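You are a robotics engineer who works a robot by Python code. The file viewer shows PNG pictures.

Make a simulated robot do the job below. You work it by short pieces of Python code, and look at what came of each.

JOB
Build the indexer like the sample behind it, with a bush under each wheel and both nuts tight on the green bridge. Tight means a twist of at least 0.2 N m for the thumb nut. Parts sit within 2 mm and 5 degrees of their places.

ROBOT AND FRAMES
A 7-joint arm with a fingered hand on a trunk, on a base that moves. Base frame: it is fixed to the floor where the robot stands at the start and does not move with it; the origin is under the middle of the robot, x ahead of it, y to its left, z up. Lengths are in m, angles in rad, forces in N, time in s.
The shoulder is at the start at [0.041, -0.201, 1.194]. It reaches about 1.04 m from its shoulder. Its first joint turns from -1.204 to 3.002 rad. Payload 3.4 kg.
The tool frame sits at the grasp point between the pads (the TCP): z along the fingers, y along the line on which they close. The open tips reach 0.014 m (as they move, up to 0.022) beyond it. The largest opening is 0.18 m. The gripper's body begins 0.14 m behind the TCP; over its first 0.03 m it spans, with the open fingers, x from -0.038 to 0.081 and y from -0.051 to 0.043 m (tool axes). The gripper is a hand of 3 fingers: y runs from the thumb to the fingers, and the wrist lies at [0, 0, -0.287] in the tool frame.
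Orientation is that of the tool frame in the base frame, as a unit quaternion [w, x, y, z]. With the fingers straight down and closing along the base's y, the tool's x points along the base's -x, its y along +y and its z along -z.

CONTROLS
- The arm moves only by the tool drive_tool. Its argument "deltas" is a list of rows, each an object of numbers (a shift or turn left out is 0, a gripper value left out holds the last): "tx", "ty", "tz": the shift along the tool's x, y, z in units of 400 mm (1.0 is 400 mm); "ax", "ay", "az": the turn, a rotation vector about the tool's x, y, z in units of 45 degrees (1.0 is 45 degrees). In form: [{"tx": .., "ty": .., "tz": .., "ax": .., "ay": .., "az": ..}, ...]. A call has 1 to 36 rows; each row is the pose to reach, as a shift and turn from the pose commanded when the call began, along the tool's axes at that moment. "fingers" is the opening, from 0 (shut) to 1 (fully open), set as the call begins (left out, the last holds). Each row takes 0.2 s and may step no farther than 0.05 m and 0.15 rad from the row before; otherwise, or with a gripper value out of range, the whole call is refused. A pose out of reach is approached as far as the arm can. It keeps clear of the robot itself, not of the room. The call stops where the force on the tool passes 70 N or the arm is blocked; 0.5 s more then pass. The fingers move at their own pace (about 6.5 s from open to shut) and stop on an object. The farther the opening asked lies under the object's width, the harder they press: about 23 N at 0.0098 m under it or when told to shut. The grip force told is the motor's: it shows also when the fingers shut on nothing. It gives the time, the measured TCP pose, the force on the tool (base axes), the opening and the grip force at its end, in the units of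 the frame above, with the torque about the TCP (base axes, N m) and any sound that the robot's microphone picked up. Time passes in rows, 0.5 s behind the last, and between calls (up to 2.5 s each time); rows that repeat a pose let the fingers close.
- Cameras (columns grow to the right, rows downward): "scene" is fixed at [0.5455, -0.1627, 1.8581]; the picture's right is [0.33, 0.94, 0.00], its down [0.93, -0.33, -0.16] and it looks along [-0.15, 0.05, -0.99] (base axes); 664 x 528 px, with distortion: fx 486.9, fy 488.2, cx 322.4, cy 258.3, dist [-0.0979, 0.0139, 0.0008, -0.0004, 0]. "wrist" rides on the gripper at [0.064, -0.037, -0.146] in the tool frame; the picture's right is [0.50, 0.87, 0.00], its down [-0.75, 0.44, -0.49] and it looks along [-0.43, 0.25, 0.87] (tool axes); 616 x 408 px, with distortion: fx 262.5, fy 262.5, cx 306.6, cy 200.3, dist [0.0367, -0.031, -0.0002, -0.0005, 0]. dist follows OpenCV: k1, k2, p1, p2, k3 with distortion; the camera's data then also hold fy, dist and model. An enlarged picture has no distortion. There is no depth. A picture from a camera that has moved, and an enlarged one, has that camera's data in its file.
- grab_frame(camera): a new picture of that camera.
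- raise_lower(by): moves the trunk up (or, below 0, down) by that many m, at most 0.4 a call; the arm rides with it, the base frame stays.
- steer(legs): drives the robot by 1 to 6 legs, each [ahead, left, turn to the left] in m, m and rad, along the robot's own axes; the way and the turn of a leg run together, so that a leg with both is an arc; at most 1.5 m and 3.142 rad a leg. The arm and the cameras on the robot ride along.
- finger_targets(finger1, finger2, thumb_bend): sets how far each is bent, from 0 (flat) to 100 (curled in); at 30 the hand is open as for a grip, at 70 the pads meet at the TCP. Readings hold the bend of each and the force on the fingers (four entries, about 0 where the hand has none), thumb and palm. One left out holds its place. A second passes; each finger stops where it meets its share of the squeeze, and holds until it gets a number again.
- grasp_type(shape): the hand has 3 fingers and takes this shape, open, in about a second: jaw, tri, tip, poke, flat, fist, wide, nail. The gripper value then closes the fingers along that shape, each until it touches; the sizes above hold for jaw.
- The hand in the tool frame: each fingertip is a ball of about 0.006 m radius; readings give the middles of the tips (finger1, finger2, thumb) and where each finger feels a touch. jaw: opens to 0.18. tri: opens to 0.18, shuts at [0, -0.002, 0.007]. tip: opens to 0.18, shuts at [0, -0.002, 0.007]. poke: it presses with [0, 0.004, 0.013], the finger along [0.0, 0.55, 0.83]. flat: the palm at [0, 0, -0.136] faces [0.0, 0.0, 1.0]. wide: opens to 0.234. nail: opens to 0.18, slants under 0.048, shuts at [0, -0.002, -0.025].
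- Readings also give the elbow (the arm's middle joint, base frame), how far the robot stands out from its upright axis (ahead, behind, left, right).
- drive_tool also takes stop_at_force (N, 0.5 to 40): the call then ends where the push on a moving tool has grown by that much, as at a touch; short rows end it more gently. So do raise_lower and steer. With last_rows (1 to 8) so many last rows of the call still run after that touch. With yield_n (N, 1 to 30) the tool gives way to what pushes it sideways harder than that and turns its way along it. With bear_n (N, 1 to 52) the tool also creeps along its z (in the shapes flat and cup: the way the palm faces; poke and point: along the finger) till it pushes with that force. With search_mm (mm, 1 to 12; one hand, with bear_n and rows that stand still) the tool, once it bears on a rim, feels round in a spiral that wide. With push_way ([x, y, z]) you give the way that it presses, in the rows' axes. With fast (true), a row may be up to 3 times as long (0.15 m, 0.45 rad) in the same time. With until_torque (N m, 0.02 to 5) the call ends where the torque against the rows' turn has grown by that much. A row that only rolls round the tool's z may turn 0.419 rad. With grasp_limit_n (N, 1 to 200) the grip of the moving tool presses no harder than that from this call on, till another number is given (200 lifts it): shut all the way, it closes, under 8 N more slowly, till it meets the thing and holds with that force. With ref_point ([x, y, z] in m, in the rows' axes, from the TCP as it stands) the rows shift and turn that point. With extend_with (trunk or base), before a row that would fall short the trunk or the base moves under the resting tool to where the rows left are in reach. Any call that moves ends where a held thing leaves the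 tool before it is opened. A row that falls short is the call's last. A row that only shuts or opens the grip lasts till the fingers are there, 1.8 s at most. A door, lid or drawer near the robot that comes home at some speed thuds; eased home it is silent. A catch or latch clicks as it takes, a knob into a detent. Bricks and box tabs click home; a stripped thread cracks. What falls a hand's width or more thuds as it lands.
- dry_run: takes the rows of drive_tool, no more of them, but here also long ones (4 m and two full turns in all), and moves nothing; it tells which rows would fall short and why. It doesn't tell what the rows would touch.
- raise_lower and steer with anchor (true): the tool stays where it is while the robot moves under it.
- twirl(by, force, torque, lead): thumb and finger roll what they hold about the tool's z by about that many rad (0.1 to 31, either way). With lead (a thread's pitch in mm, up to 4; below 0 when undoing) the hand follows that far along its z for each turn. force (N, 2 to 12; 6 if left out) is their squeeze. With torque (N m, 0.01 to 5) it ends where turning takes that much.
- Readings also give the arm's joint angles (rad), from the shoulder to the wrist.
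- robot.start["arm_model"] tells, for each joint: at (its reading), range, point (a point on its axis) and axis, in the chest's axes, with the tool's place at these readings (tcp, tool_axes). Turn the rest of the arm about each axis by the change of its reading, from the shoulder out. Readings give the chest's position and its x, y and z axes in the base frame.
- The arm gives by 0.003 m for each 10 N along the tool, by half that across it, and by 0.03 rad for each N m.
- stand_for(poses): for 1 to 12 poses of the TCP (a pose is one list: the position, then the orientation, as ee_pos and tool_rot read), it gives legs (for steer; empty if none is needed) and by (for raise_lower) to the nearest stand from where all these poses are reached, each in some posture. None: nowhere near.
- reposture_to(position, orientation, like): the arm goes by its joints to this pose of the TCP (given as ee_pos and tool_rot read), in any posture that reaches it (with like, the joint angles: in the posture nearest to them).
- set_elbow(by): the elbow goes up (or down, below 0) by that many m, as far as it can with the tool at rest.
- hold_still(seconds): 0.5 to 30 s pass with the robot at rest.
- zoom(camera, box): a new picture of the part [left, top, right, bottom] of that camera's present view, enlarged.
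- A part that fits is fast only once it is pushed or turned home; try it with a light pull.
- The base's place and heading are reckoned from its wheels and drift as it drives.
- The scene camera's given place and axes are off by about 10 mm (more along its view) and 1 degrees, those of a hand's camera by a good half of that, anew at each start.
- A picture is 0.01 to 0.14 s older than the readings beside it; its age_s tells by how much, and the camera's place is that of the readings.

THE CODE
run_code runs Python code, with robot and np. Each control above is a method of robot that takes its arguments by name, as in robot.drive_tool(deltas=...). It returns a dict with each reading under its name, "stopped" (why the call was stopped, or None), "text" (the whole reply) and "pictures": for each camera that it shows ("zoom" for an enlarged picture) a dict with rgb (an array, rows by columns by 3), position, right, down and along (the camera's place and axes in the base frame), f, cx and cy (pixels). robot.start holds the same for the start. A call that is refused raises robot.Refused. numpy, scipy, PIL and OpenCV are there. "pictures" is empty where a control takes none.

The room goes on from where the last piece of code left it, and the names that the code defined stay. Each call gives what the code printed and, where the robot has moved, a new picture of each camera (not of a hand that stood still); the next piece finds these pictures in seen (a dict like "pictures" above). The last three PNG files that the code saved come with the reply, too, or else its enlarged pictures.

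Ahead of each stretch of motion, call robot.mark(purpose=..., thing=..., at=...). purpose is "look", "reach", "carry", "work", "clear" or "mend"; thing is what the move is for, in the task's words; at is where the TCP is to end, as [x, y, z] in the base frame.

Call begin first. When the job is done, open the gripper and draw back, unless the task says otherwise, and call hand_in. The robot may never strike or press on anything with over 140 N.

Request:
begin()

```text
The code runs in /workdir/runs/start0.
clock: 0.0
ee_pos: [0.3661, -0.3758, 1.2053]
tool_rot: [-0.001, 0.0, 1.0, 0.001]
wrist_force: [-0.8, 0.1, 0.0]
torque: [-0.01, -0.02, -0.03]
finger_gap: 0.1798
gripper_force: 0.0
shape: jaw
bend: [30.0, 30.0, 30.0]
finger forces: [0.0, 0.0, 0.0, 0.1, 0.1, 0.0]
fingertips: [[0.0826, 0.0486, 0.0072], [-0.0834, 0.0469, 0.007], [0.0001, -0.0962, 0.0073]]
joint angles: [0.197, 2.187, 0.199, 1.796, -0.894, 1.721, 1.873]
elbow: [0.046, -0.509, 1.4217]
trunk travel left (down, up): [-0.302, 0.241]
robot x, y, heading: [0.0026, -0.0008, 0.002]
stands out: [0.458, 0.255, 0.235, 0.601]
chest position: [0.0237, -0.0065, 1.1954]
chest axes: [[0.9974, 0.0004, -0.0724], [0.0, 1.0, 0.0055], [0.0724, -0.0054, 0.9974]]
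at 0 s; pictures: scene, wrist
```

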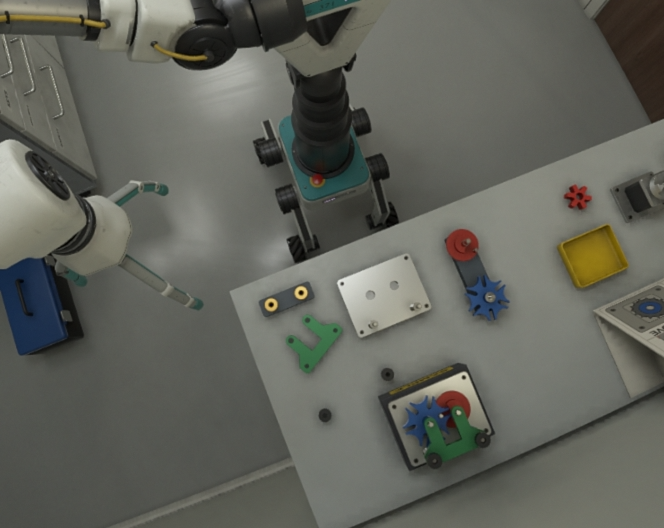

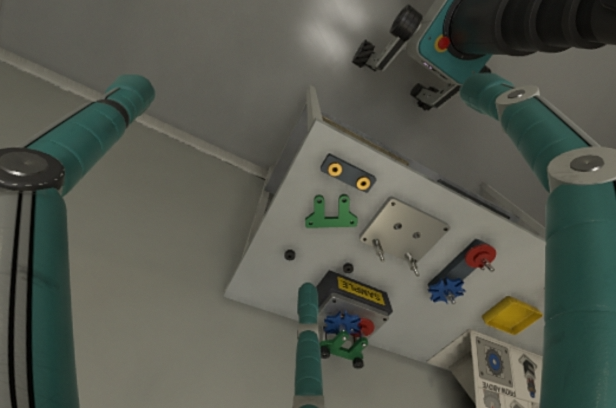

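```python
import json
from PIL import Image
print(robot.start.keys())
print(robot.start['arm_model'])
for k,v in robot.start['pictures'].items():
    print(k,{a:b for a,b in v.items() if a!='rgb'})
def save(p,name):
    Image.fromarray(np.asarray(p['rgb']).astype(np.uint8)).save(name)
Z={}
def zoom(cam,box,name):
    r=robot.zoom(camera=cam,box=box); p=r['pictures']['zoom']; Z[name]=p; save(p,name+'.png')
    print(name,p['rgb'].shape,{a:b for a,b in p.items() if a!='rgb'}); return p
zoom('scene',[370,350,510,480],'s_sample')
zoom('scene',[245,265,365,385],'s_bridge')
zoom('scene',[420,215,530,330],'s_wheels')
```

```text
dict_keys(['stopped', 'text', 'clock', 'ee_pos', 'tool_rot', 'wrist_force', 'torque', 'finger_gap', 'gripper_force', 'shape', 'bend', 'finger forces', 'fingertips', 'joint angles', 'elbow', 'trunk travel left (down, up)', 'robot x, y, heading', 'stands out', 'chest position', 'chest axes', 'pictures', 'arm_model'])
{'at': [0.19722, 2.18725, 0.19967, 1.79577, -0.89396, 1.72142, 1.87187], 'range': [[-1.15192, 2.96706], [-0.40143, 2.56563], [-2.56563, 2.56563], [0.03491, 2.51327], [-2.86234, 2.86234], [-2.00713, 2.00713], [-3.00197, 3.00197]], 'point': [[0.0179, -0.1195, 0.0011], [0.0178, -0.1945, 0.0015], [0.0046, -0.2883, 0.0675], [0.0035, -0.5035, 0.2326], [0.1124, -0.4946, 0.2775], [0.3177, -0.36, 0.3276], [0.3217, -0.3606, 0.2727]], 'axis': [[-0.0004, -1.0, 0.0054], [-0.9803, -0.0007, -0.1977], [-0.1146, -0.8128, 0.5712], [-0.3524, 0.5709, 0.7416], [0.931, 0.2946, 0.2156], [-0.2951, 0.955, -0.0307], [0.0728, -0.0096, -0.9973]], 'slides': [False, False, False, False, False, False, False], 'tcp': [0.3386, -0.3628, 0.0411], 'tool_axes': [[-0.9973, 0.0, -0.0728], [0.0007, 1.0, -0.0096], [0.0728, -0.0096, -0.9973]]}
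scene {'position': array([ 0.5455, -0.1627,  1.8581]), 'right': array([0.3304, 0.9438, 0.    ]), 'down': array([ 0.9314, -0.3261, -0.1616]), 'along': array([-0.1525,  0.0534, -0.9869]), 'f': 486.9, 'cx': 322.4, 'cy': 258.3, 'fy': 488.2, 'dist': array([-0.0979,  0.0139,  0.0008, -0.0004,  0.    ]), 'model': 'radial', 'age_s': 0.095}
wrist {'position': array([ 0.3021, -0.4127,  1.3509]), 'right': array([-0.5002,  0.8659,  0.0021]), 'down': array([0.7546, 0.4347, 0.4916]), 'along': array([ 0.4247,  0.2474, -0.8709]), 'f': 262.5, 'cx': 306.6, 'cy': 200.3, 'fy': 262.5, 'dist': array([ 0.0367, -0.031 , -0.0002, -0.0005,  0.    ]), 'model': 'radial', 'age_s': 0.118}
s_sample (524, 664, 3) {'position': array([ 0.5455, -0.1627,  1.8581]), 'right': array([0.3304, 0.9438, 0.    ]), 'down': array([ 0.9314, -0.3261, -0.1616]), 'along': array([-0.1525,  0.0534, -0.9869]), 'f': 1858.5, 'cx': -130.4, 'cy': -350.4, 'age_s': 0.095}
s_bridge (524, 664, 3) {'position': array([ 0.5455, -0.1627,  1.8581]), 'right': array([0.3304, 0.9438, 0.    ]), 'down': array([ 0.9314, -0.3261, -0.1616]), 'along': array([-0.1525,  0.0534, -0.9869]), 'f': 2110.7, 'cx': 408.2, 'cy': -29.0, 'age_s': 0.095}
s_wheels (524, 664, 3) {'position': array([ 0.5455, -0.1627,  1.8581]), 'right': array([0.3304, 0.9438, 0.    ]), 'down': array([ 0.9314, -0.3261, -0.1616]), 'along': array([-0.1525,  0.0534, -0.9869]), 'f': 2178.9, 'cx': -361.6, 'cy': 197.4, 'age_s': 0.095}
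at 0 s; pictures: s_sample.png, s_bridge.png, s_wheels.png
```

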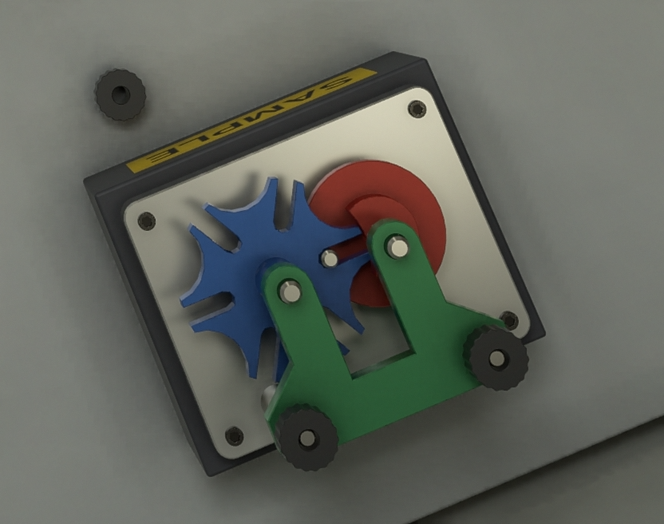

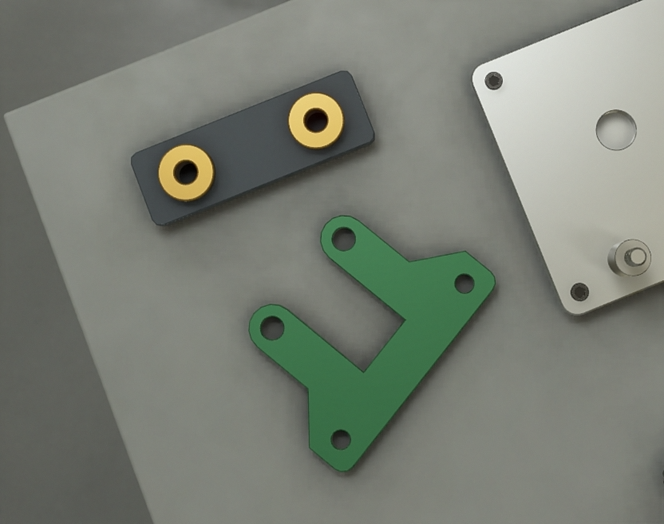

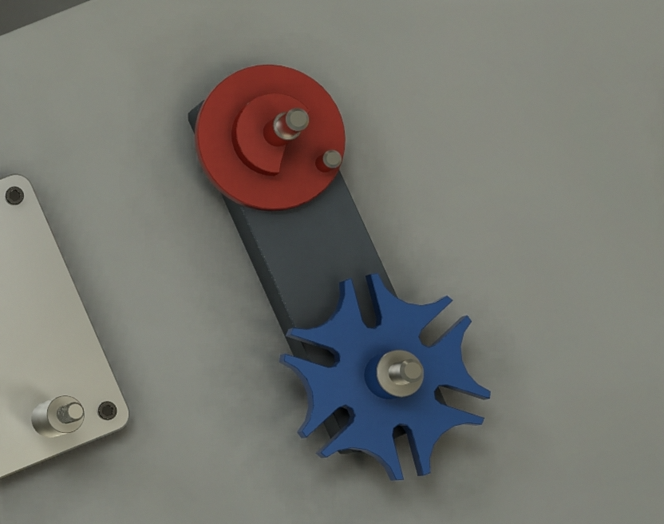

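```python
zoom('scene',[330,245,440,345],'s_plate')
zoom('wrist',[300,260,410,375],'w_sample')
zoom('wrist',[410,225,510,310],'w_wheels')
```

```text
s_plate (524, 664, 3) {'position': array([ 0.5455, -0.1627,  1.8581]), 'right': array([0.3304, 0.9438, 0.    ]), 'down': array([ 0.9314, -0.3261, -0.1616]), 'along': array([-0.1525,  0.0534, -0.9869]), 'f': 2536.2, 'cx': 3.3, 'cy': 69.3, 'age_s': 0.095}
w_sample (411, 616, 3) {'position': array([ 0.3021, -0.4127,  1.3509]), 'right': array([-0.5002,  0.8659,  0.0021]), 'down': array([0.7546, 0.4347, 0.4916]), 'along': array([ 0.4247,  0.2474, -0.8709]), 'f': 947.8, 'cx': 134.1, 'cy': -214.3, 'age_s': 0.118}
w_wheels (411, 616, 3) {'position': array([ 0.3021, -0.4127,  1.3509]), 'right': array([-0.5002,  0.8659,  0.0021]), 'down': array([0.7546, 0.4347, 0.4916]), 'along': array([ 0.4247,  0.2474, -0.8709]), 'f': 1278.7, 'cx': -433.1, 'cy': -119.4, 'age_s': 0.118}
at 0 s; pictures: s_plate.png, w_sample.png, w_wheels.png
```

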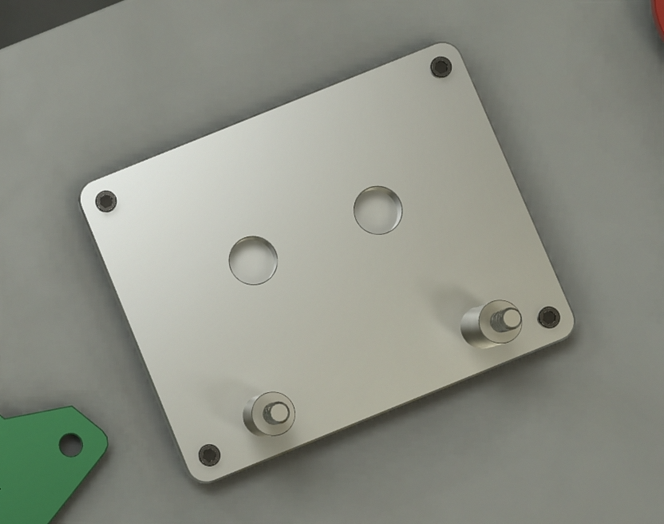

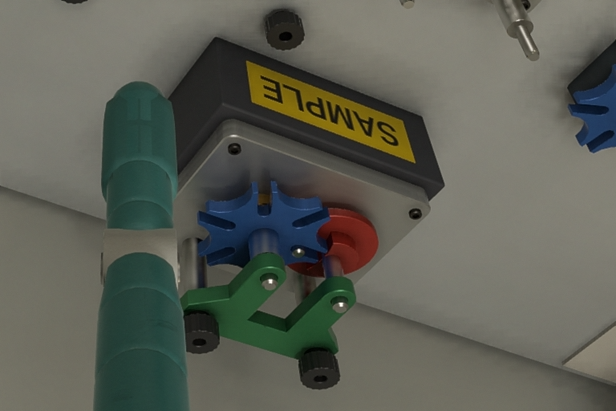

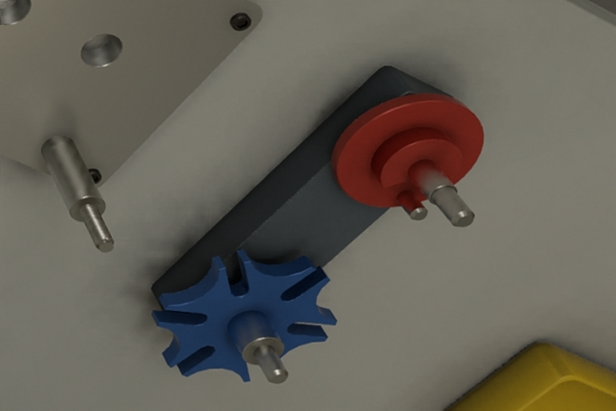

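```python
zoom('wrist',[350,190,455,285],'w_plate')
zoom('wrist',[275,140,385,280],'w_bush')
zoom('scene',[310,355,405,430],'s_nuts')
```

```text
w_plate (411, 616, 3) {'position': array([ 0.3021, -0.4127,  1.3509]), 'right': array([-0.5002,  0.8659,  0.0021]), 'down': array([0.7546, 0.4347, 0.4916]), 'along': array([ 0.4247,  0.2474, -0.8709]), 'f': 1137.8, 'cx': -105.1, 'cy': 44.7, 'age_s': 0.118}
w_bush (411, 616, 3) {'position': array([ 0.3021, -0.4127,  1.3509]), 'right': array([-0.5002,  0.8659,  0.0021]), 'down': array([0.7546, 0.4347, 0.4916]), 'along': array([ 0.4247,  0.2474, -0.8709]), 'f': 771.9, 'cx': 239.3, 'cy': 176.8, 'age_s': 0.118}
s_nuts (524, 664, 3) {'position': array([ 0.5455, -0.1627,  1.8581]), 'right': array([0.3304, 0.9438, 0.    ]), 'down': array([ 0.9314, -0.3261, -0.1616]), 'along': array([-0.1525,  0.0534, -0.9869]), 'f': 3310.5, 'cx': 89.4, 'cy': -657.7, 'age_s': 0.095}
at 0 s; pictures: w_plate.png, w_bush.png, s_nuts.png
```

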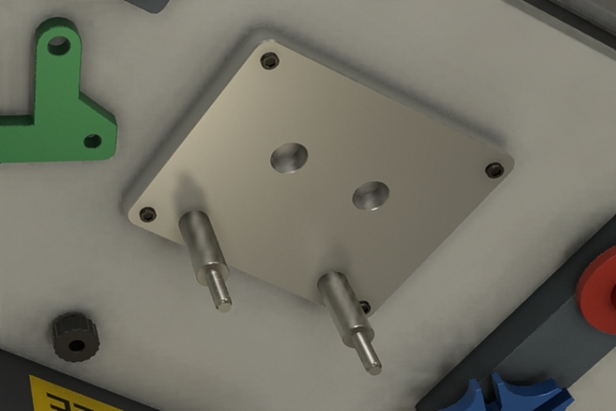

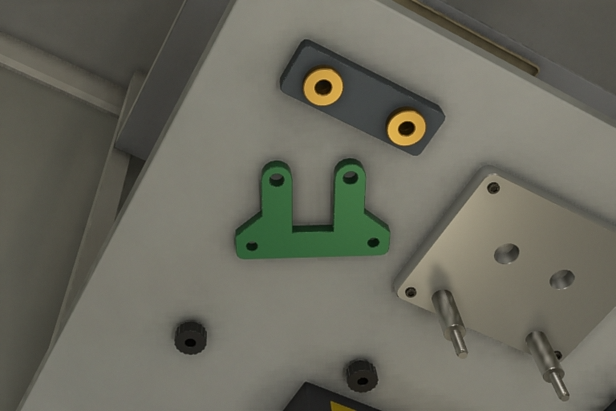

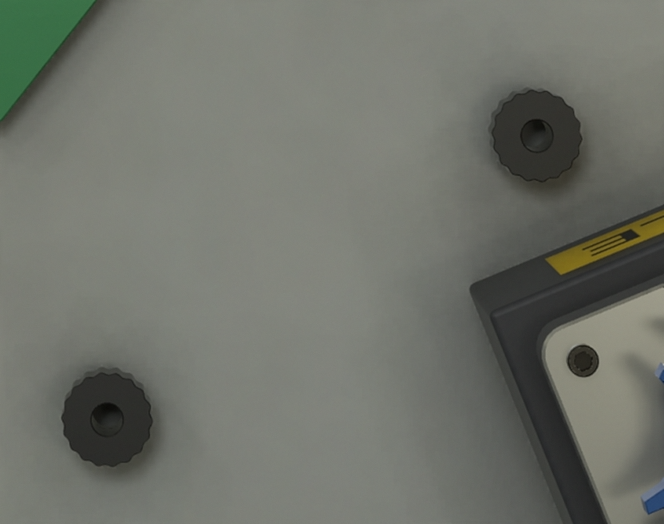

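```python
import cv2
from scipy.spatial.transform import Rotation as Rot
np.set_printoptions(precision=4,suppress=True,linewidth=160)
def ray(p,uv):
    fx=p['f']; fy=p.get('fy',fx)
    if 'dist' in p and p['dist'] is not None:
        K=np.array([[fx,0,p['cx']],[0,fy,p['cy']],[0,0,1.]])
        x,y=cv2.undistortPoints(np.array([[uv]],float),K,np.array(p['dist'],float))[0,0]
    else:
        x,y=(uv[0]-p['cx'])/fx,(uv[1]-p['cy'])/fy
    d=x*np.array(p['right'])+y*np.array(p['down'])+np.array(p['along'])
    return np.array(p['position'],float),d/np.linalg.norm(d)
def tri(obs):
    A=np.zeros((3,3));b=np.zeros(3);rs=[ray(p,uv) for p,uv in obs]
    for o,d in rs:
        M=np.eye(3)-np.outer(d,d);A+=M;b+=M@o
    X=np.linalg.solve(A,b)
    return X,[round(float(np.linalg.norm(np.cross(X-o,d)))*1000,2) for o,d in rs]
def onz(p,uv,z):
    o,d=ray(p,uv);return o+d*(z-o[2])/d[2]
pts={
'scrA':[('s_plate',(106,201)),('w_plate',(269.5,61))],
'scrB':[('s_plate',(441,67)),('w_plate',(494.5,171))],
'scrC':[('s_plate',(209,455)),('w_plate',(148,214.5))],
'holeR':[('s_plate',(253,260)),('w_plate',(289,158))],
'holeL':[('s_plate',(378,210)),('w_plate',(370.5,195.5))],
'studR':[('s_plate',(280,412)),('w_plate',(224.5,306))],
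'studL':[('s_plate',(511.5,318)),('w_plate',(374.5,369.5))],
'bushR':[('s_bridge',(186,172.5)),('w_bush',(323,87.5))],
'bushL':[('s_bridge',(316,120)),('w_bush',(406.5,128))],
'brA':[('s_bridge',(272,328)),('w_bush',(276.5,180))],
'brB':[('s_bridge',(343,238.5)),('w_bush',(350,177))],
'brC':[('s_bridge',(341,439.5)),('w_bush',(252,246))],
'brD':[('s_bridge',(464.5,283.5)),('w_bush',(373.5,242.5))],
'nut1':[('s_nuts',(107,420)),('w_bush',(190.5,342))],
'nut2':[('s_nuts',(537,136)),('w_bush',(362.5,380))],
'redtop':[('s_wheels',(297,119.5)),('w_wheels',(463,218))],
'redpin':[('s_wheels',(332,159)),('w_wheels',(419,214))],
'bluetop':[('s_wheels',(411,371)),('w_wheels',(278,376))],
'smpBlue':[('s_sample',(290,292)),('w_sample',(269.5,284))],
'smpRed':[('s_sample',(399,247)),('w_sample',(341,306))],
'smpScrA':[('s_sample',(147,221)),('w_sample',(234.5,149))],
'smpScrB':[('s_sample',(417,108.5)),('w_sample',(415,213.5))],
'smpNutL':[('s_sample',(497,358)),('w_sample',(320.5,378))],
}
for k,v in pts.items():
    print(k,*tri([(Z[n],uv) for n,uv in v]))
```

```text
scrA [ 0.4576 -0.09    0.8403] [6.11, 6.11]
scrB [0.4505 0.0574 0.8446] [4.57, 4.57]
scrC [ 0.5669 -0.0874  0.8457] [7.45, 7.45]
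holeR [ 0.4997 -0.0426  0.8422] [6.24, 6.24]
holeL [0.4971 0.0122 0.8427] [5.62, 5.62]
studR [ 0.5594 -0.0619  0.9127] [6.76, 6.76]
studL [0.5548 0.032  0.9143] [5.69, 5.69]
bushR [ 0.4517 -0.2469  0.8419] [8.44, 8.44]
bushL [ 0.4481 -0.1784  0.8433] [7.16, 7.16]
brA [ 0.5351 -0.2332  0.8362] [9.47, 9.47]
brB [ 0.506  -0.186   0.8341] [8.36, 8.36]
brC [ 0.595  -0.2194  0.84  ] [9.82, 9.82]
brD [ 0.5453 -0.1378  0.838 ] [7.99, 7.99]
nut1 [ 0.699  -0.2178  0.8508] [10.48, 10.48]
nut2 [ 0.6649 -0.0676  0.8485] [8.36, 8.36]
redtop [0.4649 0.1767 0.9028] [3.43, 3.43]
redpin [0.4851 0.1955 0.8723] [3.87, 3.87]
bluetop [0.5865 0.1796 0.9053] [4.81, 4.81]
smpBlue [ 0.7576 -0.0382  0.9746] [8.05, 8.05]
smpRed [0.7558 0.0171 0.9733] [7.39, 7.39]
smpScrA [ 0.7175 -0.0839  0.9161] [8.67, 8.67]
smpScrB [0.7112 0.0625 0.9158] [7.27, 7.27]
smpNutL [0.8113 0.0373 0.9877] [7.61, 7.61]
at 0 s; pictures: none, as the robot has not moved
```

```python
def zoom(cam,box,name,sv=True):
    r=robot.zoom(camera=cam,box=[float(b) for b in box]); p=r['pictures']['zoom']; Z[name]=p
    if sv: save(p,name+'.png')
    return p
zoom('wrist',[305,140,395,205],'w_bush2')
zoom('scene',[40,170,220,320],'s_hand')
zoom('wrist',[315,300,385,370],'w_sample2')
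r=robot.zoom(camera='wrist',box=[0,0,100,100]); print(r.keys()); print(r['text'])
```

```text
dict_keys(['stopped', 'text', '3.50 times; it has an f, cx and cy of its own', 'pictures'])
3.50 times; it has an f, cx and cy of its own
at 0 s; pictures: w_bush2.png, s_hand.png, w_sample2.png
```

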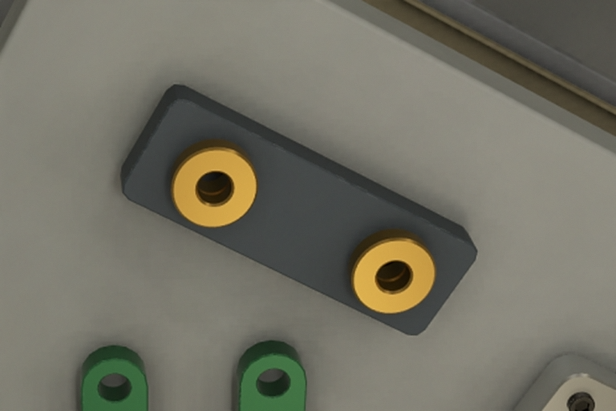

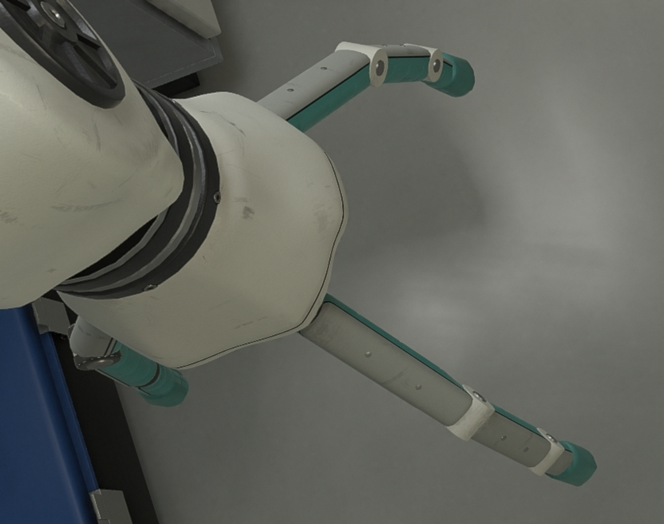

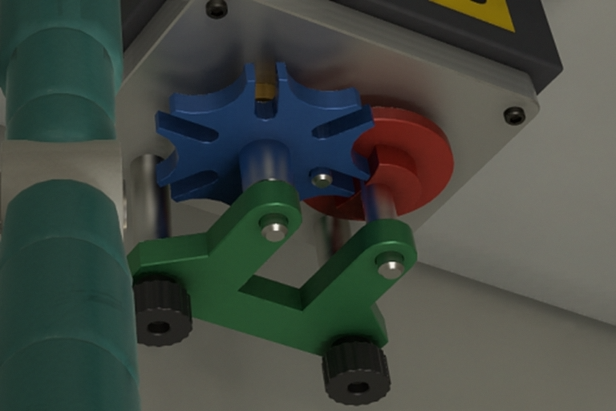

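```python
LAST=dict(robot.start)
LOG=[]
def q2R(q): return Rot.from_quat([q[1],q[2],q[3],q[0]]).as_matrix()
def R2q(R):
    q=Rot.from_matrix(R).as_quat(); return [q[3],q[0],q[1],q[2]]
R0=np.diag([-1.,1,-1])
def Rpsi(deg): return Rot.from_euler('z',deg,degrees=True).as_matrix()@R0
def pose(r=None):
    r=r or LAST; return np.array(r['ee_pos'],float),q2R(r['tool_rot'])
def psi_of(R):
    M=R@R0.T; return np.degrees(np.arctan2(M[1,0]-M[0,1],M[0,0]+M[1,1]))
def row(p0,Ra,p,R):
    t=Ra.T@(np.array(p)-p0)/0.4; a=Rot.from_matrix(Ra.T@R).as_rotvec()/(np.pi/4)
    return dict(tx=float(t[0]),ty=float(t[1]),tz=float(t[2]),ax=float(a[0]),ay=float(a[1]),az=float(a[2]))
def show(r):
    p,R=pose(r)
    print('t',r['clock'],'pos',p,'psi %.2f'%psi_of(R),'zaxis',R[:,2],'F',r['wrist_force'],'T',r['torque'],'gap',r['finger_gap'],'grip',r['gripper_force'],'ff',r['finger forces'],'stopped',r['stopped'])
    ex={k:v for k,v in r.items() if k not in robot.start}
    if ex: print('   extra',ex)
def upd(r,quiet=False):
    global LAST
    LAST=r; LOG.append({k:v for k,v in r.items() if k!='pictures'})
    if not quiet: show(r)
    return r
from scipy.interpolate import CubicSpline
def smooth_path(P,rad=0.03):
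    # polyline with rounded corners, densely sampled
    P=[np.array(p,float) for p in P]; out=[P[0]]
    for i in range(1,len(P)-1):
        a,b,c=P[i-1],P[i],P[i+1]
        la,lc=np.linalg.norm(b-a),np.linalg.norm(c-b)
        ra,rc=min(rad,la*0.5),min(rad,lc*0.5)
        s,e=b+(a-b)*ra/la,b+(c-b)*rc/lc
        for t in np.linspace(0,1,15): out.append((1-t)**2*s+2*t*(1-t)*b+t*t*e)
    out.append(P[-1]); out=np.array(out)
    s=np.r_[0,np.cumsum(np.linalg.norm(np.diff(out,axis=0),axis=1)+1e-9)]
    return out,s
def plan(way,R1=None,step=0.035,astep=0.13,nmin=2,rad=0.03,rwin=(0,1)):
    p0,Ra=pose(); R1=Ra if R1 is None else R1
    pts,s=smooth_path([p0]+list(way),rad); L=s[-1]
    rv=Rot.from_matrix(Ra.T@R1).as_rotvec()
    for n in range(nmin,80):
        t=np.arange(1,n+1)/n; a=0.3
        u=np.where(t<a,t*t/(2*a),np.where(t>1-a,(1-a)-(1-t)**2/(2*a),t-a/2))/(1-a)
        P=np.array([np.interp(u*L,s,pts[:,k]) for k in range(3)]).T
        w=np.clip((u-rwin[0])/(rwin[1]-rwin[0]),0,1)
        if np.max(np.diff(np.r_[0,u]))*L<=step and np.max(np.diff(np.r_[0,w]))*np.linalg.norm(rv)<=astep: break
    return [row(p0,Ra,P[i],Ra@Rot.from_rotvec(rv*w[i]).as_matrix()) for i in range(n)]
def go(way,R1=None,step=0.035,astep=0.13,nmin=2,rad=0.03,rwin=(0,1),gap=None,hold=0,**kw):
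    rows=plan(way,R1,step,astep,nmin,rad,rwin); rows+= [rows[-1]]*hold
    if gap is not None: kw['fingers']=float(gap/0.18)
    print(len(rows),'rows')
    return upd(robot.drive_tool(deltas=rows,**kw))
print(robot.dry_run(deltas=plan([[0.452,-0.247,0.96]],Rpsi(30)))['text'])
p0,Ra=pose()
for nm,p,ps in [('bush',[0.452,-0.247,0.84],30),('hole',[0.497,0.012,0.85],30),('red',[0.465,0.177,0.89],160),('blue',[0.587,0.18,0.89],30),('nut',[0.70,-0.218,0.84],30)]:
    print(nm,robot.dry_run(deltas=[row(p0,Ra,p,Rpsi(ps))])['text'])
print(robot.stand_for(poses=[list(p)+R2q(Rpsi(ps)) for p,ps in [([0.452,-0.247,0.84],30),([0.497,0.012,0.85],30),([0.465,0.177,0.89],160),([0.587,0.18,0.89],30),([0.70,-0.218,0.84],30),([0.587,0.18,1.0],30)]])['text'])
```

```text
every row is in reach
fingertips at the last pose, as now bent (base frame): [[0.355, -0.246, 0.955], [0.499, -0.163, 0.955], [0.499, -0.329, 0.955]]
bush every row is in reach
fingertips at the last pose, as now bent (base frame): [[0.355, -0.246, 0.835], [0.499, -0.163, 0.835], [0.499, -0.33, 0.835]]
hole would fall short: row 1 (row 1: joint 1, 2 at its end (1 is at the shoulder); short by 0.1 m and 0.105 rad; another posture of the arm reaches the last pose; with extend_with the robot looks for a place from which the rows are in reach)
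fingertips at the last pose, as now bent (base frame): [[0.4, 0.013, 0.845], [0.544, 0.096, 0.845], [0.544, -0.071, 0.845]]
red would fall short: row 1 (row 1: joint 1, 2 at its end (1 is at the shoulder); short by 0.247 m and 1.065 rad; another posture of the arm reaches the last pose; with extend_with the robot looks for a place from which the rows are in reach)
fingertips at the last pose, as now bent (base frame): [[0.526, 0.104, 0.885], [0.37, 0.161, 0.884], [0.497, 0.268, 0.884]]
blue would fall short: row 1 (row 1: joint 1, 2 at its end (1 is at the shoulder); short by 0.284 m and 0.227 rad; another posture of the arm reaches the last pose; with extend_with the robot looks for a place from which the rows are in reach)
fingertips at the last pose, as now bent (base frame): [[0.49, 0.181, 0.885], [0.634, 0.264, 0.885], [0.634, 0.098, 0.885]]
nut would fall short: row 1 (row 1: joint 1, 2 at its end (1 is at the shoulder); short by 0.056 m and 0.052 rad; another posture of the arm reaches the last pose; with extend_with the robot looks for a place from which the rows are in reach)
fingertips at the last pose, as now bent (base frame): [[0.603, -0.217, 0.836], [0.747, -0.134, 0.836], [0.747, -0.301, 0.836]]
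legs: [[0.075, 0.075, 0.0]]
by: 0.0
at 0 s; pictures: scene, wrist
```

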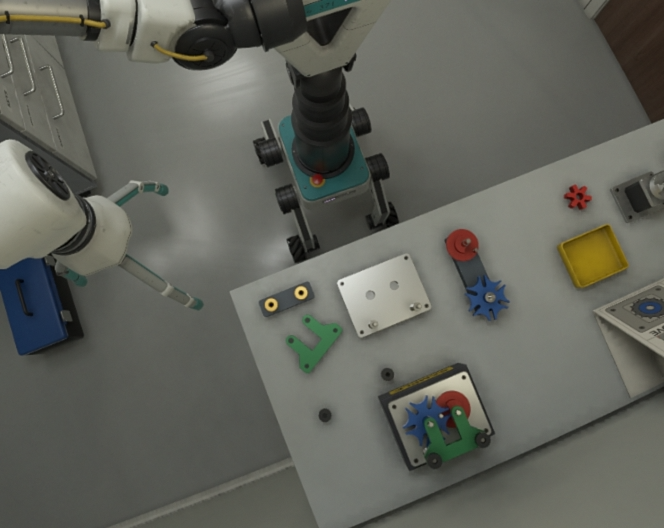

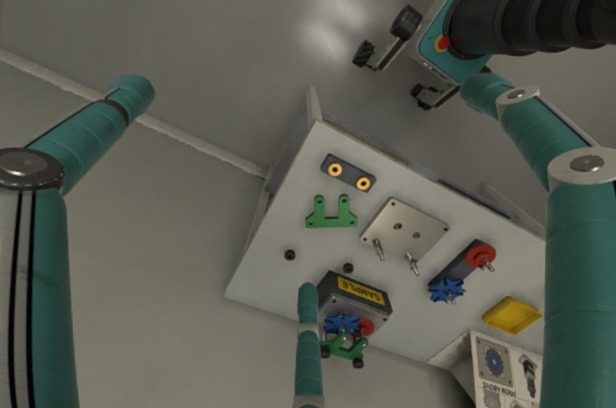

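```python
from scipy.optimize import least_squares
AM=robot.start['arm_model']; QA=np.array(AM['at']); QR=np.array(AM['range'])
AP=np.array(AM['point']); AX=np.array(AM['axis']); AX/=np.linalg.norm(AX,axis=1)[:,None]
def rodr(a,t):
    K=np.array([[0,-a[2],a[1]],[a[2],0,-a[0]],[-a[1],a[0],0]]); return np.eye(3)+np.sin(t)*K+(1-np.cos(t))*K@K
def chest(r=None):
    r=r or LAST; return np.array(r['chest position']),np.array(r['chest axes']).T
def fk(q,ch):
    R=np.eye(3);t=np.zeros(3);J=[]
    for i in range(7):
        J.append(R@AP[i]+t)
        Ri=rodr(AX[i],q[i]-QA[i]); ti=AP[i]-Ri@AP[i]
        t=R@ti+t; R=R@Ri
    c,C=ch
    return C@(R@np.array(AM['tcp'])+t)+c, C@R@np.array(AM['tool_axes']).T, np.array([C@j+c for j in J])
ch0=chest()
print(fk(QA,ch0))
print(fk(np.zeros(7),ch0))
def ik(p,R,ch,q0,w=0.01):
    def f(q):
        a,B,_=fk(q,ch)
        return np.r_[a-p,0.3*Rot.from_matrix(B@R.T).as_rotvec(),w*0.1*(q-q0)]
    s=least_squares(f,np.clip(q0,QR[:,0]+1e-3,QR[:,1]-1e-3),bounds=(QR[:,0],QR[:,1]),max_nfev=60)
    return s.x,np.linalg.norm(s.fun[:6])
rng=np.random.default_rng(0)
T=[('bush',[0.452,-0.247,0.84],30),('hole',[0.497,0.012,0.85],30),('red',[0.465,0.177,0.89],160),('blue',[0.587,0.18,0.89],30),('nut',[0.70,-0.218,0.84],30)]
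for nm,p,ps in T:
    print(nm); n=0
    for k in range(14):
        q,e=ik(np.array(p),Rpsi(ps),ch0,rng.uniform(QR[:,0],QR[:,1]))
        if e<0.002 and n<6: print('  ',q.round(2),'elbow',fk(q,ch0)[2][3].round(2)); n+=1
```

```text
(array([ 0.3644, -0.3694,  1.2099]), array([[-1.    ,  0.    ,  0.0004],
       [-0.    ,  1.0001, -0.0042],
       [-0.0004, -0.0041, -1.    ]]), array([[ 0.0416, -0.126 ,  1.1945],
       [ 0.0416, -0.201 ,  1.1945],
       [ 0.0332, -0.2952,  1.2608],
       [ 0.044 , -0.5113,  1.4244],
       [ 0.1559, -0.5026,  1.4613],
       [ 0.3643, -0.3681,  1.4972],
       [ 0.3643, -0.3684,  1.4421]]))
(array([-0.031 , -0.2675,  0.1697]), array([[ 0.0001,  0.9976, -0.0707],
       [ 1.    , -0.0001, -0.0001],
       [ 0.    , -0.0707, -0.9975]]), array([[ 0.0416, -0.126 ,  1.1945],
       [ 0.0416, -0.201 ,  1.1946],
       [ 0.0335, -0.2011,  1.0794],
       [ 0.0464, -0.2011,  0.8084],
       [ 0.0063, -0.2011,  0.6973],
       [-0.0108, -0.2675,  0.4563],
       [-0.0147, -0.2675,  0.4014]]))
bush
   [ 2.22  0.9  -2.54  1.94 -1.38  1.01  1.86] elbow [ 0.27 -0.49  1.31]
   [-1.08  2.14  0.85  1.94 -1.48  1.16  1.88] elbow [ 0.26 -0.51  1.27]
   [ 0.67  0.84 -0.46  1.96 -2.05  2.01  1.71] elbow [ 0.22 -0.48  0.99]
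   [ 0.93  1.06 -0.97  2.31  1.3  -1.76 -0.96] elbow [ 0.21 -0.52  1.07]
   [-0.7   2.57  0.16  1.97 -1.01  0.63  1.66] elbow [ 0.29 -0.41  1.4 ]
   [-0.96  2.21  0.67  1.94 -1.41  1.05  1.87] elbow [ 0.27 -0.5   1.3 ]
hole
   [ 1.11  0.37 -1.16  2.01  1.19 -1.95 -0.63] elbow [ 0.37 -0.31  1.02]
   [ 1.05  0.33 -1.09  2.01  1.14 -2.01 -0.65] elbow [ 0.36 -0.3   1.  ]
   [ 2.22  0.1  -2.57  1.69 -0.83  0.75  1.98] elbow [ 0.38 -0.22  1.38]
   [ 1.05  0.3  -0.92  1.66 -2.14  2.01  2.09] elbow [ 0.36 -0.29  1.  ]
red
   [ 1.4   0.03 -1.39  1.79  1.36 -1.79 -2.65] elbow [ 0.42 -0.18  1.11]
   [ 1.88 -0.02 -1.92  1.4  -1.27  1.27  0.11] elbow [ 0.42 -0.16  1.27]
blue
   [ 1.9  -0.12 -1.96  1.32  1.94 -1.25 -0.77] elbow [ 0.41 -0.13  1.28]
   [ 1.46 -0.1  -1.26  0.92 -1.91  1.72  2.02] elbow [ 0.42 -0.13  1.14]
   [ 1.75 -0.06 -1.75  1.33  1.72 -1.41 -0.72] elbow [ 0.42 -0.15  1.23]
   [ 1.18 -0.21 -0.99  1.29  0.88 -2.01 -0.9 ] elbow [ 0.38 -0.09  1.05]
   [ 1.89 -0.15 -2.14  0.94 -0.99  1.26  1.97] elbow [ 0.41 -0.12  1.27]
nut
   [ 2.04 -0.24  2.57  1.29  0.8   0.94  0.47] elbow [ 0.4  -0.13  1.32]
   [ 1.15 -0.4   0.9   1.32  2.14  1.86  0.37] elbow [ 0.37 -0.07  1.04]
   [ 1.35  0.53 -1.12  0.94 -1.95  1.66  1.39] elbow [ 0.38 -0.37  1.11]
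   [ 1.15 -0.4   0.9   1.32  2.14  1.86  0.37] elbow [ 0.37 -0.07  1.04]
   [ 1.76  0.52 -2.08  0.94 -1.21  1.28  1.39] elbow [ 0.39 -0.37  1.22]
at 0 s; pictures: none, as the robot has not moved
```

```python
for p,ps in [([0.452,-0.247,0.84],30),([0.497,0.012,0.85],30),([0.465,0.177,0.89],160),([0.465,0.177,0.98],160),([0.587,0.18,0.89],30),([0.70,-0.218,0.84],30),([0.587,0.18,1.0],30),([0.555,0.032,0.92],-40),([0.555,0.032,0.92],200),([0.665,-0.068,0.84],30)]:
    print(p,ps,robot.stand_for(poses=[list(p)+R2q(Rpsi(ps))])['text'].replace('\n',' '), ik(np.array(p),Rpsi(ps),ch0,np.array([1.8,0.4,-2.0,1.5,-1.3,1.3,2.2-np.radians(ps)]))[0].round(2))
q1,e=ik(np.array([0.44,-0.26,1.03]),Rpsi(30),ch0,np.array([1.9,0.9,-1.9,1.9,-1.4,1.5,1.8]));print(q1,e)
for t in np.linspace(0,1,9):
    a,B,J=fk(QA+(q1-QA)*t,ch0); print(a,B[:,2],J[3])
```

```text
[0.452, -0.247, 0.84] 30 legs: [] by: 0.0 [ 1.92  1.05 -2.1   1.93 -1.54  1.25  1.89]
[0.497, 0.012, 0.85] 30 legs: [] by: 0.0 [ 1.86  0.36 -2.01  1.64 -1.38  1.2   2.24]
[0.465, 0.177, 0.89] 160 legs: [] by: 0.0 [ 1.89 -0.02 -1.94  1.4  -1.25  1.26  0.1 ]
[0.465, 0.177, 0.98] 160 legs: [] by: 0.0 [ 2.02 -0.   -1.88  1.39 -1.13  1.36  0.06]
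[0.587, 0.18, 0.89] 30 legs: [[0.075, 0.0, 0.0]] by: 0.0 [ 1.8  -0.11 -1.95  0.92 -1.2   1.36  2.01]
[0.7, -0.218, 0.84] 30 legs: [[0.075, 0.0, 0.0]] by: 0.0 [ 1.73  0.53 -2.01  0.94 -1.26  1.3   1.4 ]
[0.587, 0.18, 1.0] 30 legs: [[0.075, 0.075, 0.0]] by: 0.0 [ 1.95 -0.11 -1.89  0.89 -1.11  1.5   1.98]
[0.555, 0.032, 0.92] -40 legs: [] by: 0.0 [ 2.28  0.06 -2.57  1.49 -0.62  0.92  3.  ]
[0.555, 0.032, 0.92] 200 legs: [] by: 0.0 [ 1.92  0.29 -1.96  1.42 -1.25  1.32 -0.89]
[0.665, -0.068, 0.84] 30 legs: [] by: -0.1 [ 1.75  0.34 -2.01  1.06 -1.28  1.28  1.69]
[ 2.0991  1.1298 -1.8039  1.9321 -1.3265  1.6742  1.8393] 1.1730467135350294e-06
[ 0.3644 -0.3694  1.2099] [ 0.0004 -0.0042 -1.    ] [ 0.044  -0.5113  1.4244]
[ 0.3488 -0.41    1.1795] [ 0.0381  0.0981 -0.9945] [ 0.0082 -0.5423  1.372 ]
[ 0.3449 -0.4227  1.1382] [ 0.058   0.2034 -0.9774] [-0.0033 -0.5654  1.3139]
[ 0.3541 -0.4098  1.0969] [ 0.0551  0.2923 -0.9548] [ 0.0095 -0.5802  1.26  ]
[ 0.3723 -0.3779  1.0636] [ 0.0307  0.3455 -0.9379] [ 0.0426 -0.5863  1.2192]
[ 0.3929 -0.3365  1.0417] [-0.0047  0.3476 -0.9377] [ 0.089  -0.5842  1.1985]
[ 0.4113 -0.2964  1.03  ] [-0.0327  0.2895 -0.9566] [ 0.1397 -0.5744  1.2012]
[ 0.4264 -0.2682  1.0262] [-0.0344  0.1708 -0.9847] [ 0.1854 -0.5579  1.2272]
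[ 0.44 -0.26  1.03] [-0. -0. -1.] [ 0.2175 -0.5357  1.2728]
at 0 s; pictures: scene, wrist
```

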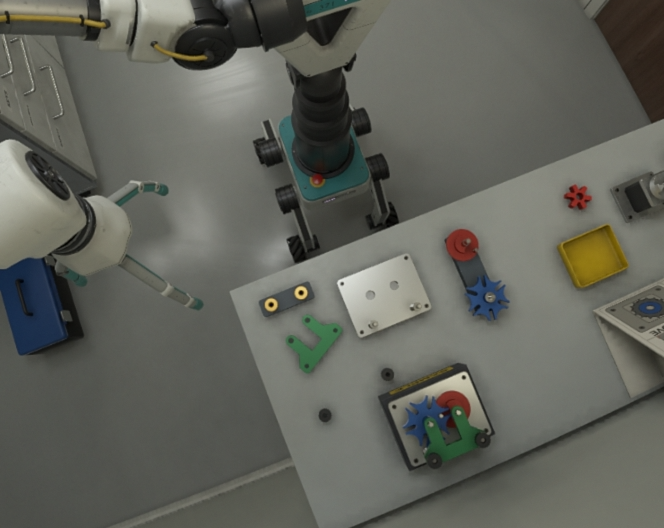

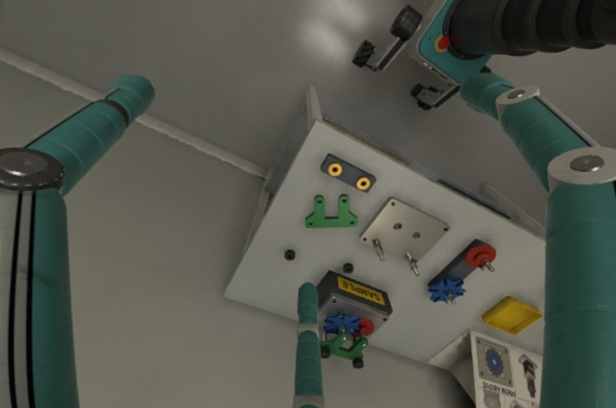

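```python
V={}
def snap(name,scene=False):
    # full wrist picture plus undistorted enlarged tiles, all while standing
    p=robot.grab_frame(camera='wrist')['pictures']['wrist']
    V[name]=dict(full=p,r={k:v for k,v in LAST.items() if k!='pictures'},z={})
    if scene: V[name]['scene']=robot.grab_frame(camera='scene')['pictures']['scene']
    return p
snap('v0',True)
# keep sharp scene zooms of everything before the arm covers it
for nm,(u,v) in dict(sb=(287,299),sbr=(314,344),sp=(384,296),sred=(463,246),sblue=(487,299),sn1=(325,415),sn2=(388,374),ssm=(440,420)).items():
    zoom('scene',[u-55,v-44,u+55,v+44],'S0_'+nm,sv=False)
for nm,(u,v) in dict(f1=(482,92),f2=(308,296),th=(134,94)).items():
    zoom('wrist',[u-51,v-34,u+51,v+34],'v0_'+nm,sv=True)
robot.mark(purpose='reach',thing='first bush',at=[0.452,-0.247,0.845])
r=upd(robot.steer(legs=[[0.075,0.075,0.0]]))
print(r['text'])
```

```text
t 1.8 pos [ 0.4396 -0.299   1.2053] psi 0.11 zaxis [-0.002 -0.    -1.   ] F [0.7, 0.1, 0.5] T [-0.01, -0.02, 0.02] gap 0.1798 grip 0.1 ff [0.0, 0.0, 0.0, 0.1, 0.0, 0.0] stopped None
clock: 1.8
ee_pos: [0.4396, -0.299, 1.2053]
tool_rot: [-0.001, -0.001, 1.0, 0.0]
wrist_force: [0.7, 0.1, 0.5]
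torque: [-0.01, -0.02, 0.02]
finger_gap: 0.1798
gripper_force: 0.1
shape: jaw
bend: [30.0, 30.0, 30.0]
finger forces: [0.0, 0.0, 0.0, 0.1, 0.0, 0.0]
fingertips: [[0.0826, 0.0486, 0.0072], [-0.0834, 0.0469, 0.007], [0.0001, -0.0962, 0.0073]]
joint angles: [0.197, 2.189, 0.201, 1.798, -0.892, 1.721, 1.873]
elbow: [0.1186, -0.4382, 1.425]
trunk travel left (down, up): [-0.302, 0.241]
robot x, y, heading: [0.0722, 0.0745, 0.006]
stands out: [0.458, 0.285, 0.264, 0.6]
chest position: [0.0973, 0.069, 1.1951]
chest axes: [[0.9974, 0.0016, -0.0724], [-0.0012, 1.0, 0.0049], [0.0724, -0.0048, 0.9974]]
at 2 s; pictures: scene, wrist, v0_f1.png, v0_f2.png, v0_th.png
```

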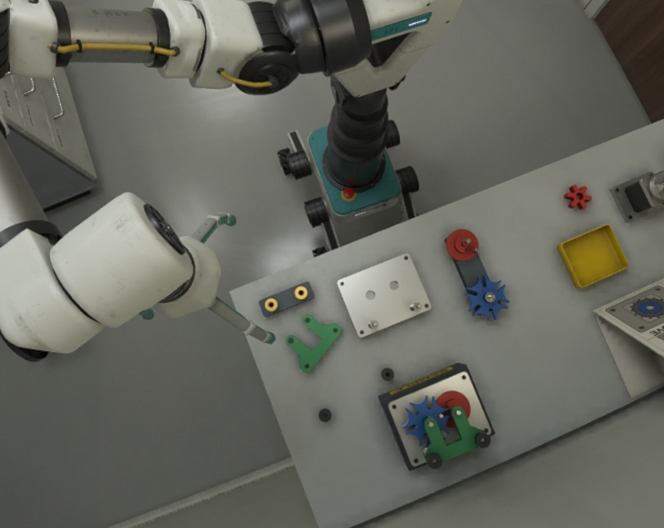

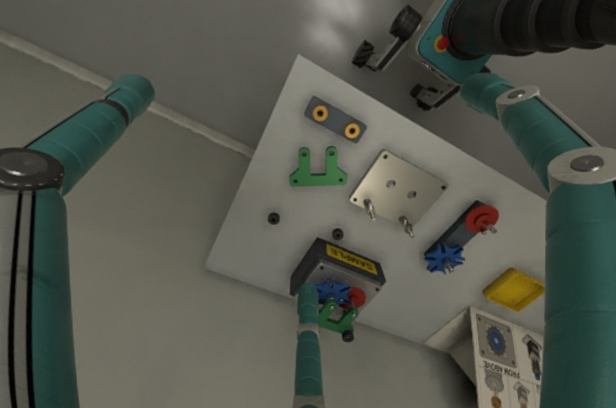

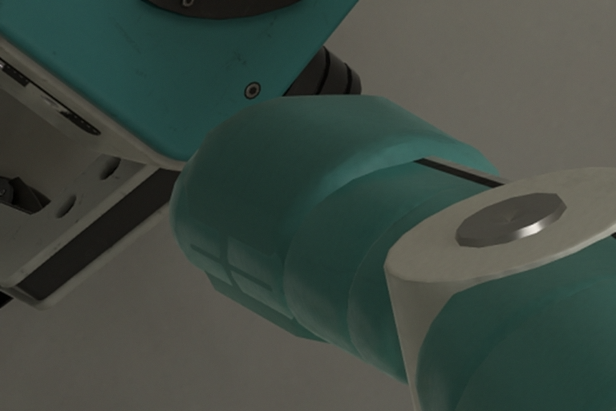

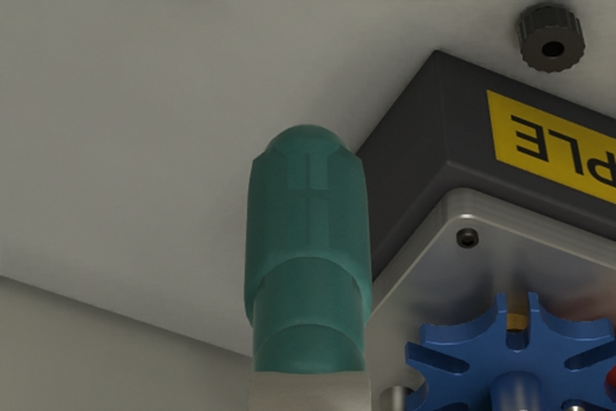

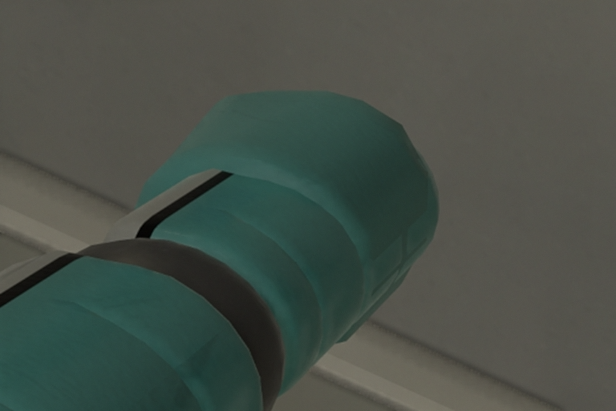

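```python
snap('v1',True)
p=zoom('wrist',[455,300,560,408],'card',sv=False)
Image.fromarray(p['rgb']).rotate(180).resize((1232,822),Image.LANCZOS).save('card.png')
p=zoom('scene',[585,270,664,345],'card2',sv=True)
for nm,(u,v) in dict(bush=(336,122),br=(318,168),plate=(398,195),wheels=(463,238),nuts=(305,228),smp=(340,300)).items():
    zoom('wrist',[u-66,v-44,u+66,v+44],'v1_'+nm,sv=False)
```

```text
at 2 s; pictures: card.png, card2.png
```

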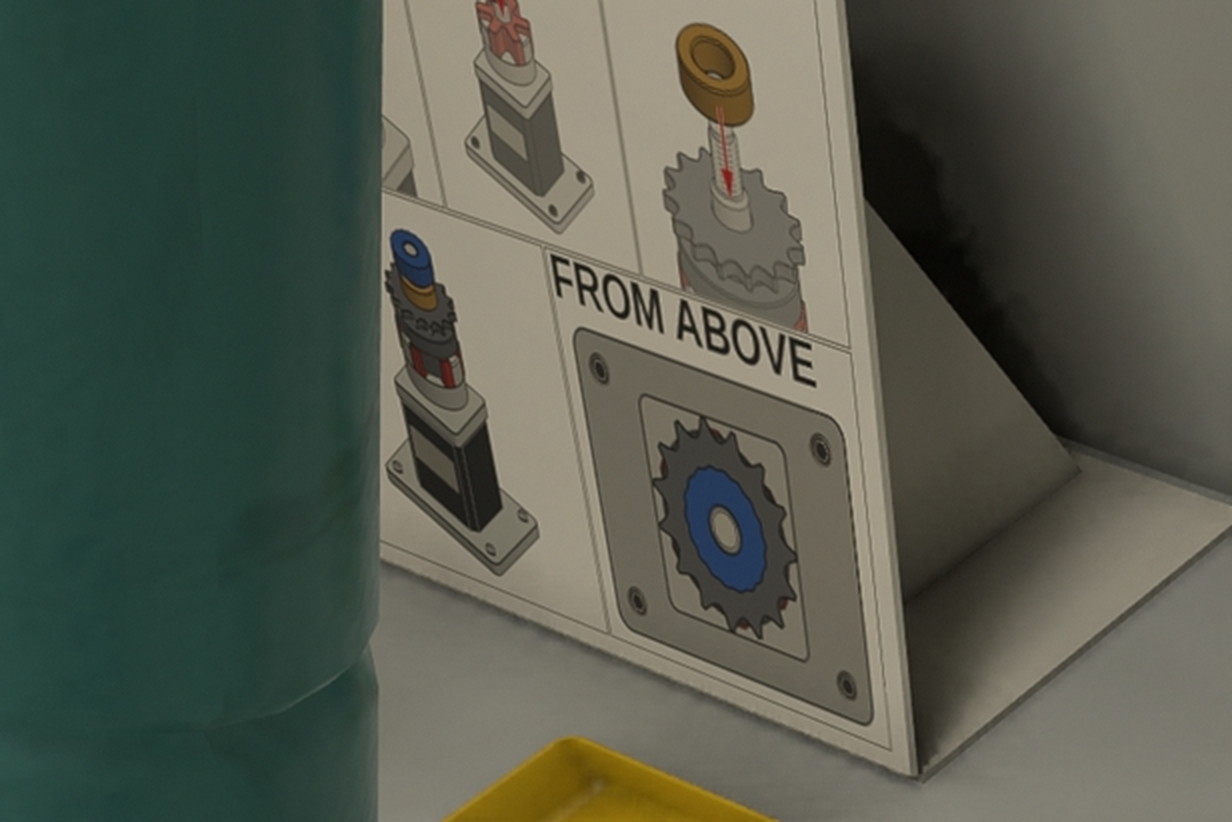

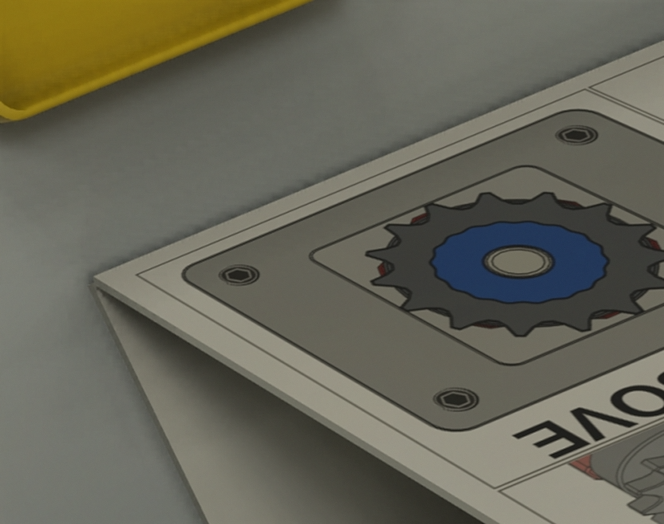

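```python
tgt=np.array([0.448,-0.255,1.04])
q1,e=ik(tgt,Rpsi(30),chest(),np.array([1.9,0.9,-1.9,1.9,-1.4,1.5,1.8]));print(q1,e)
r=upd(robot.reposture_to(position=tgt.tolist(),orientation=R2q(Rpsi(30)),like=q1.tolist()))
print(r['text'])
snap('v2',True)
```

```text
[ 2.1345  1.3984 -1.7384  2.0602 -1.3432  1.8108  1.7306] 2.6987288797209186e-06
t 7.5 pos [ 0.449  -0.2552  1.0402] psi 30.13 zaxis [-0.0009 -0.0044 -1.    ] F [0.7, 0.0, -1.0] T [-0.01, -0.02, -0.02] gap 0.1798 grip 0.0 ff [0.0, 0.1, 0.0, 0.1, 0.1, 0.0] stopped None
clock: 7.5
ee_pos: [0.449, -0.2552, 1.0402]
tool_rot: [-0.001, -0.26, 0.966, -0.002]
wrist_force: [0.7, 0.0, -1.0]
torque: [-0.01, -0.02, -0.02]
finger_gap: 0.1798
gripper_force: 0.0
shape: jaw
bend: [30.0, 30.0, 30.0]
finger forces: [0.0, 0.1, 0.0, 0.1, 0.1, 0.0]
fingertips: [[0.0826, 0.0486, 0.0072], [-0.0834, 0.0469, 0.007], [0.0001, -0.0962, 0.0073]]
joint angles: [1.653, 1.368, -1.203, 2.07, -1.386, 1.906, 1.78]
elbow: [0.2196, -0.497, 1.2062]
trunk travel left (down, up): [-0.304, 0.239]
robot x, y, heading: [0.076, 0.0737, 0.0]
stands out: [0.474, 0.285, 0.264, 0.654]
chest position: [0.0968, 0.0682, 1.1979]
chest axes: [[0.9975, 0.0015, -0.0709], [-0.0011, 1.0, 0.0055], [0.0709, -0.0054, 0.9975]]
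at 7 s; pictures: scene, wrist
```

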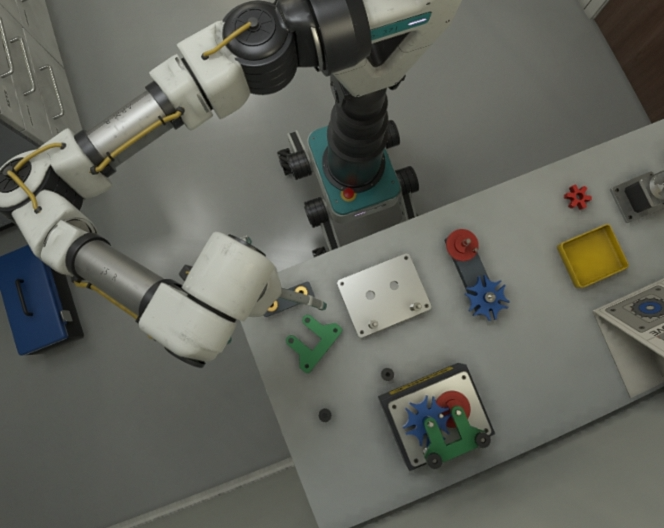

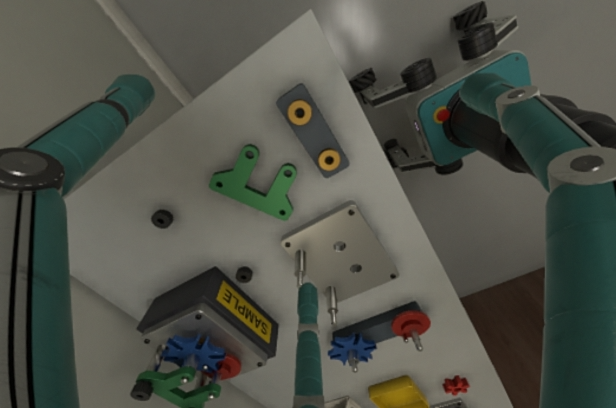

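```python
def wz(name,u,v,h=35,sv=True):
    p=zoom('wrist',[max(0,u-1.5*h),max(0,v-h),min(616,u+1.5*h),min(408,v+h)],name,sv); p['tcp']=np.array(LAST['ee_pos']); p['tips']=np.array(LAST['fingertips']); return p
wz('v2_smp',205,355,52,False); wz('v2_nuts',203,246,44,False); wz('v2_wheels',380,340,42,False)
wz('v2_bush',314,132,50); wz('v2_br',254,182,44); wz('v2_plate',340,262,66);
```

```text
at 7 s; pictures: v2_bush.png, v2_br.png, v2_plate.png
```

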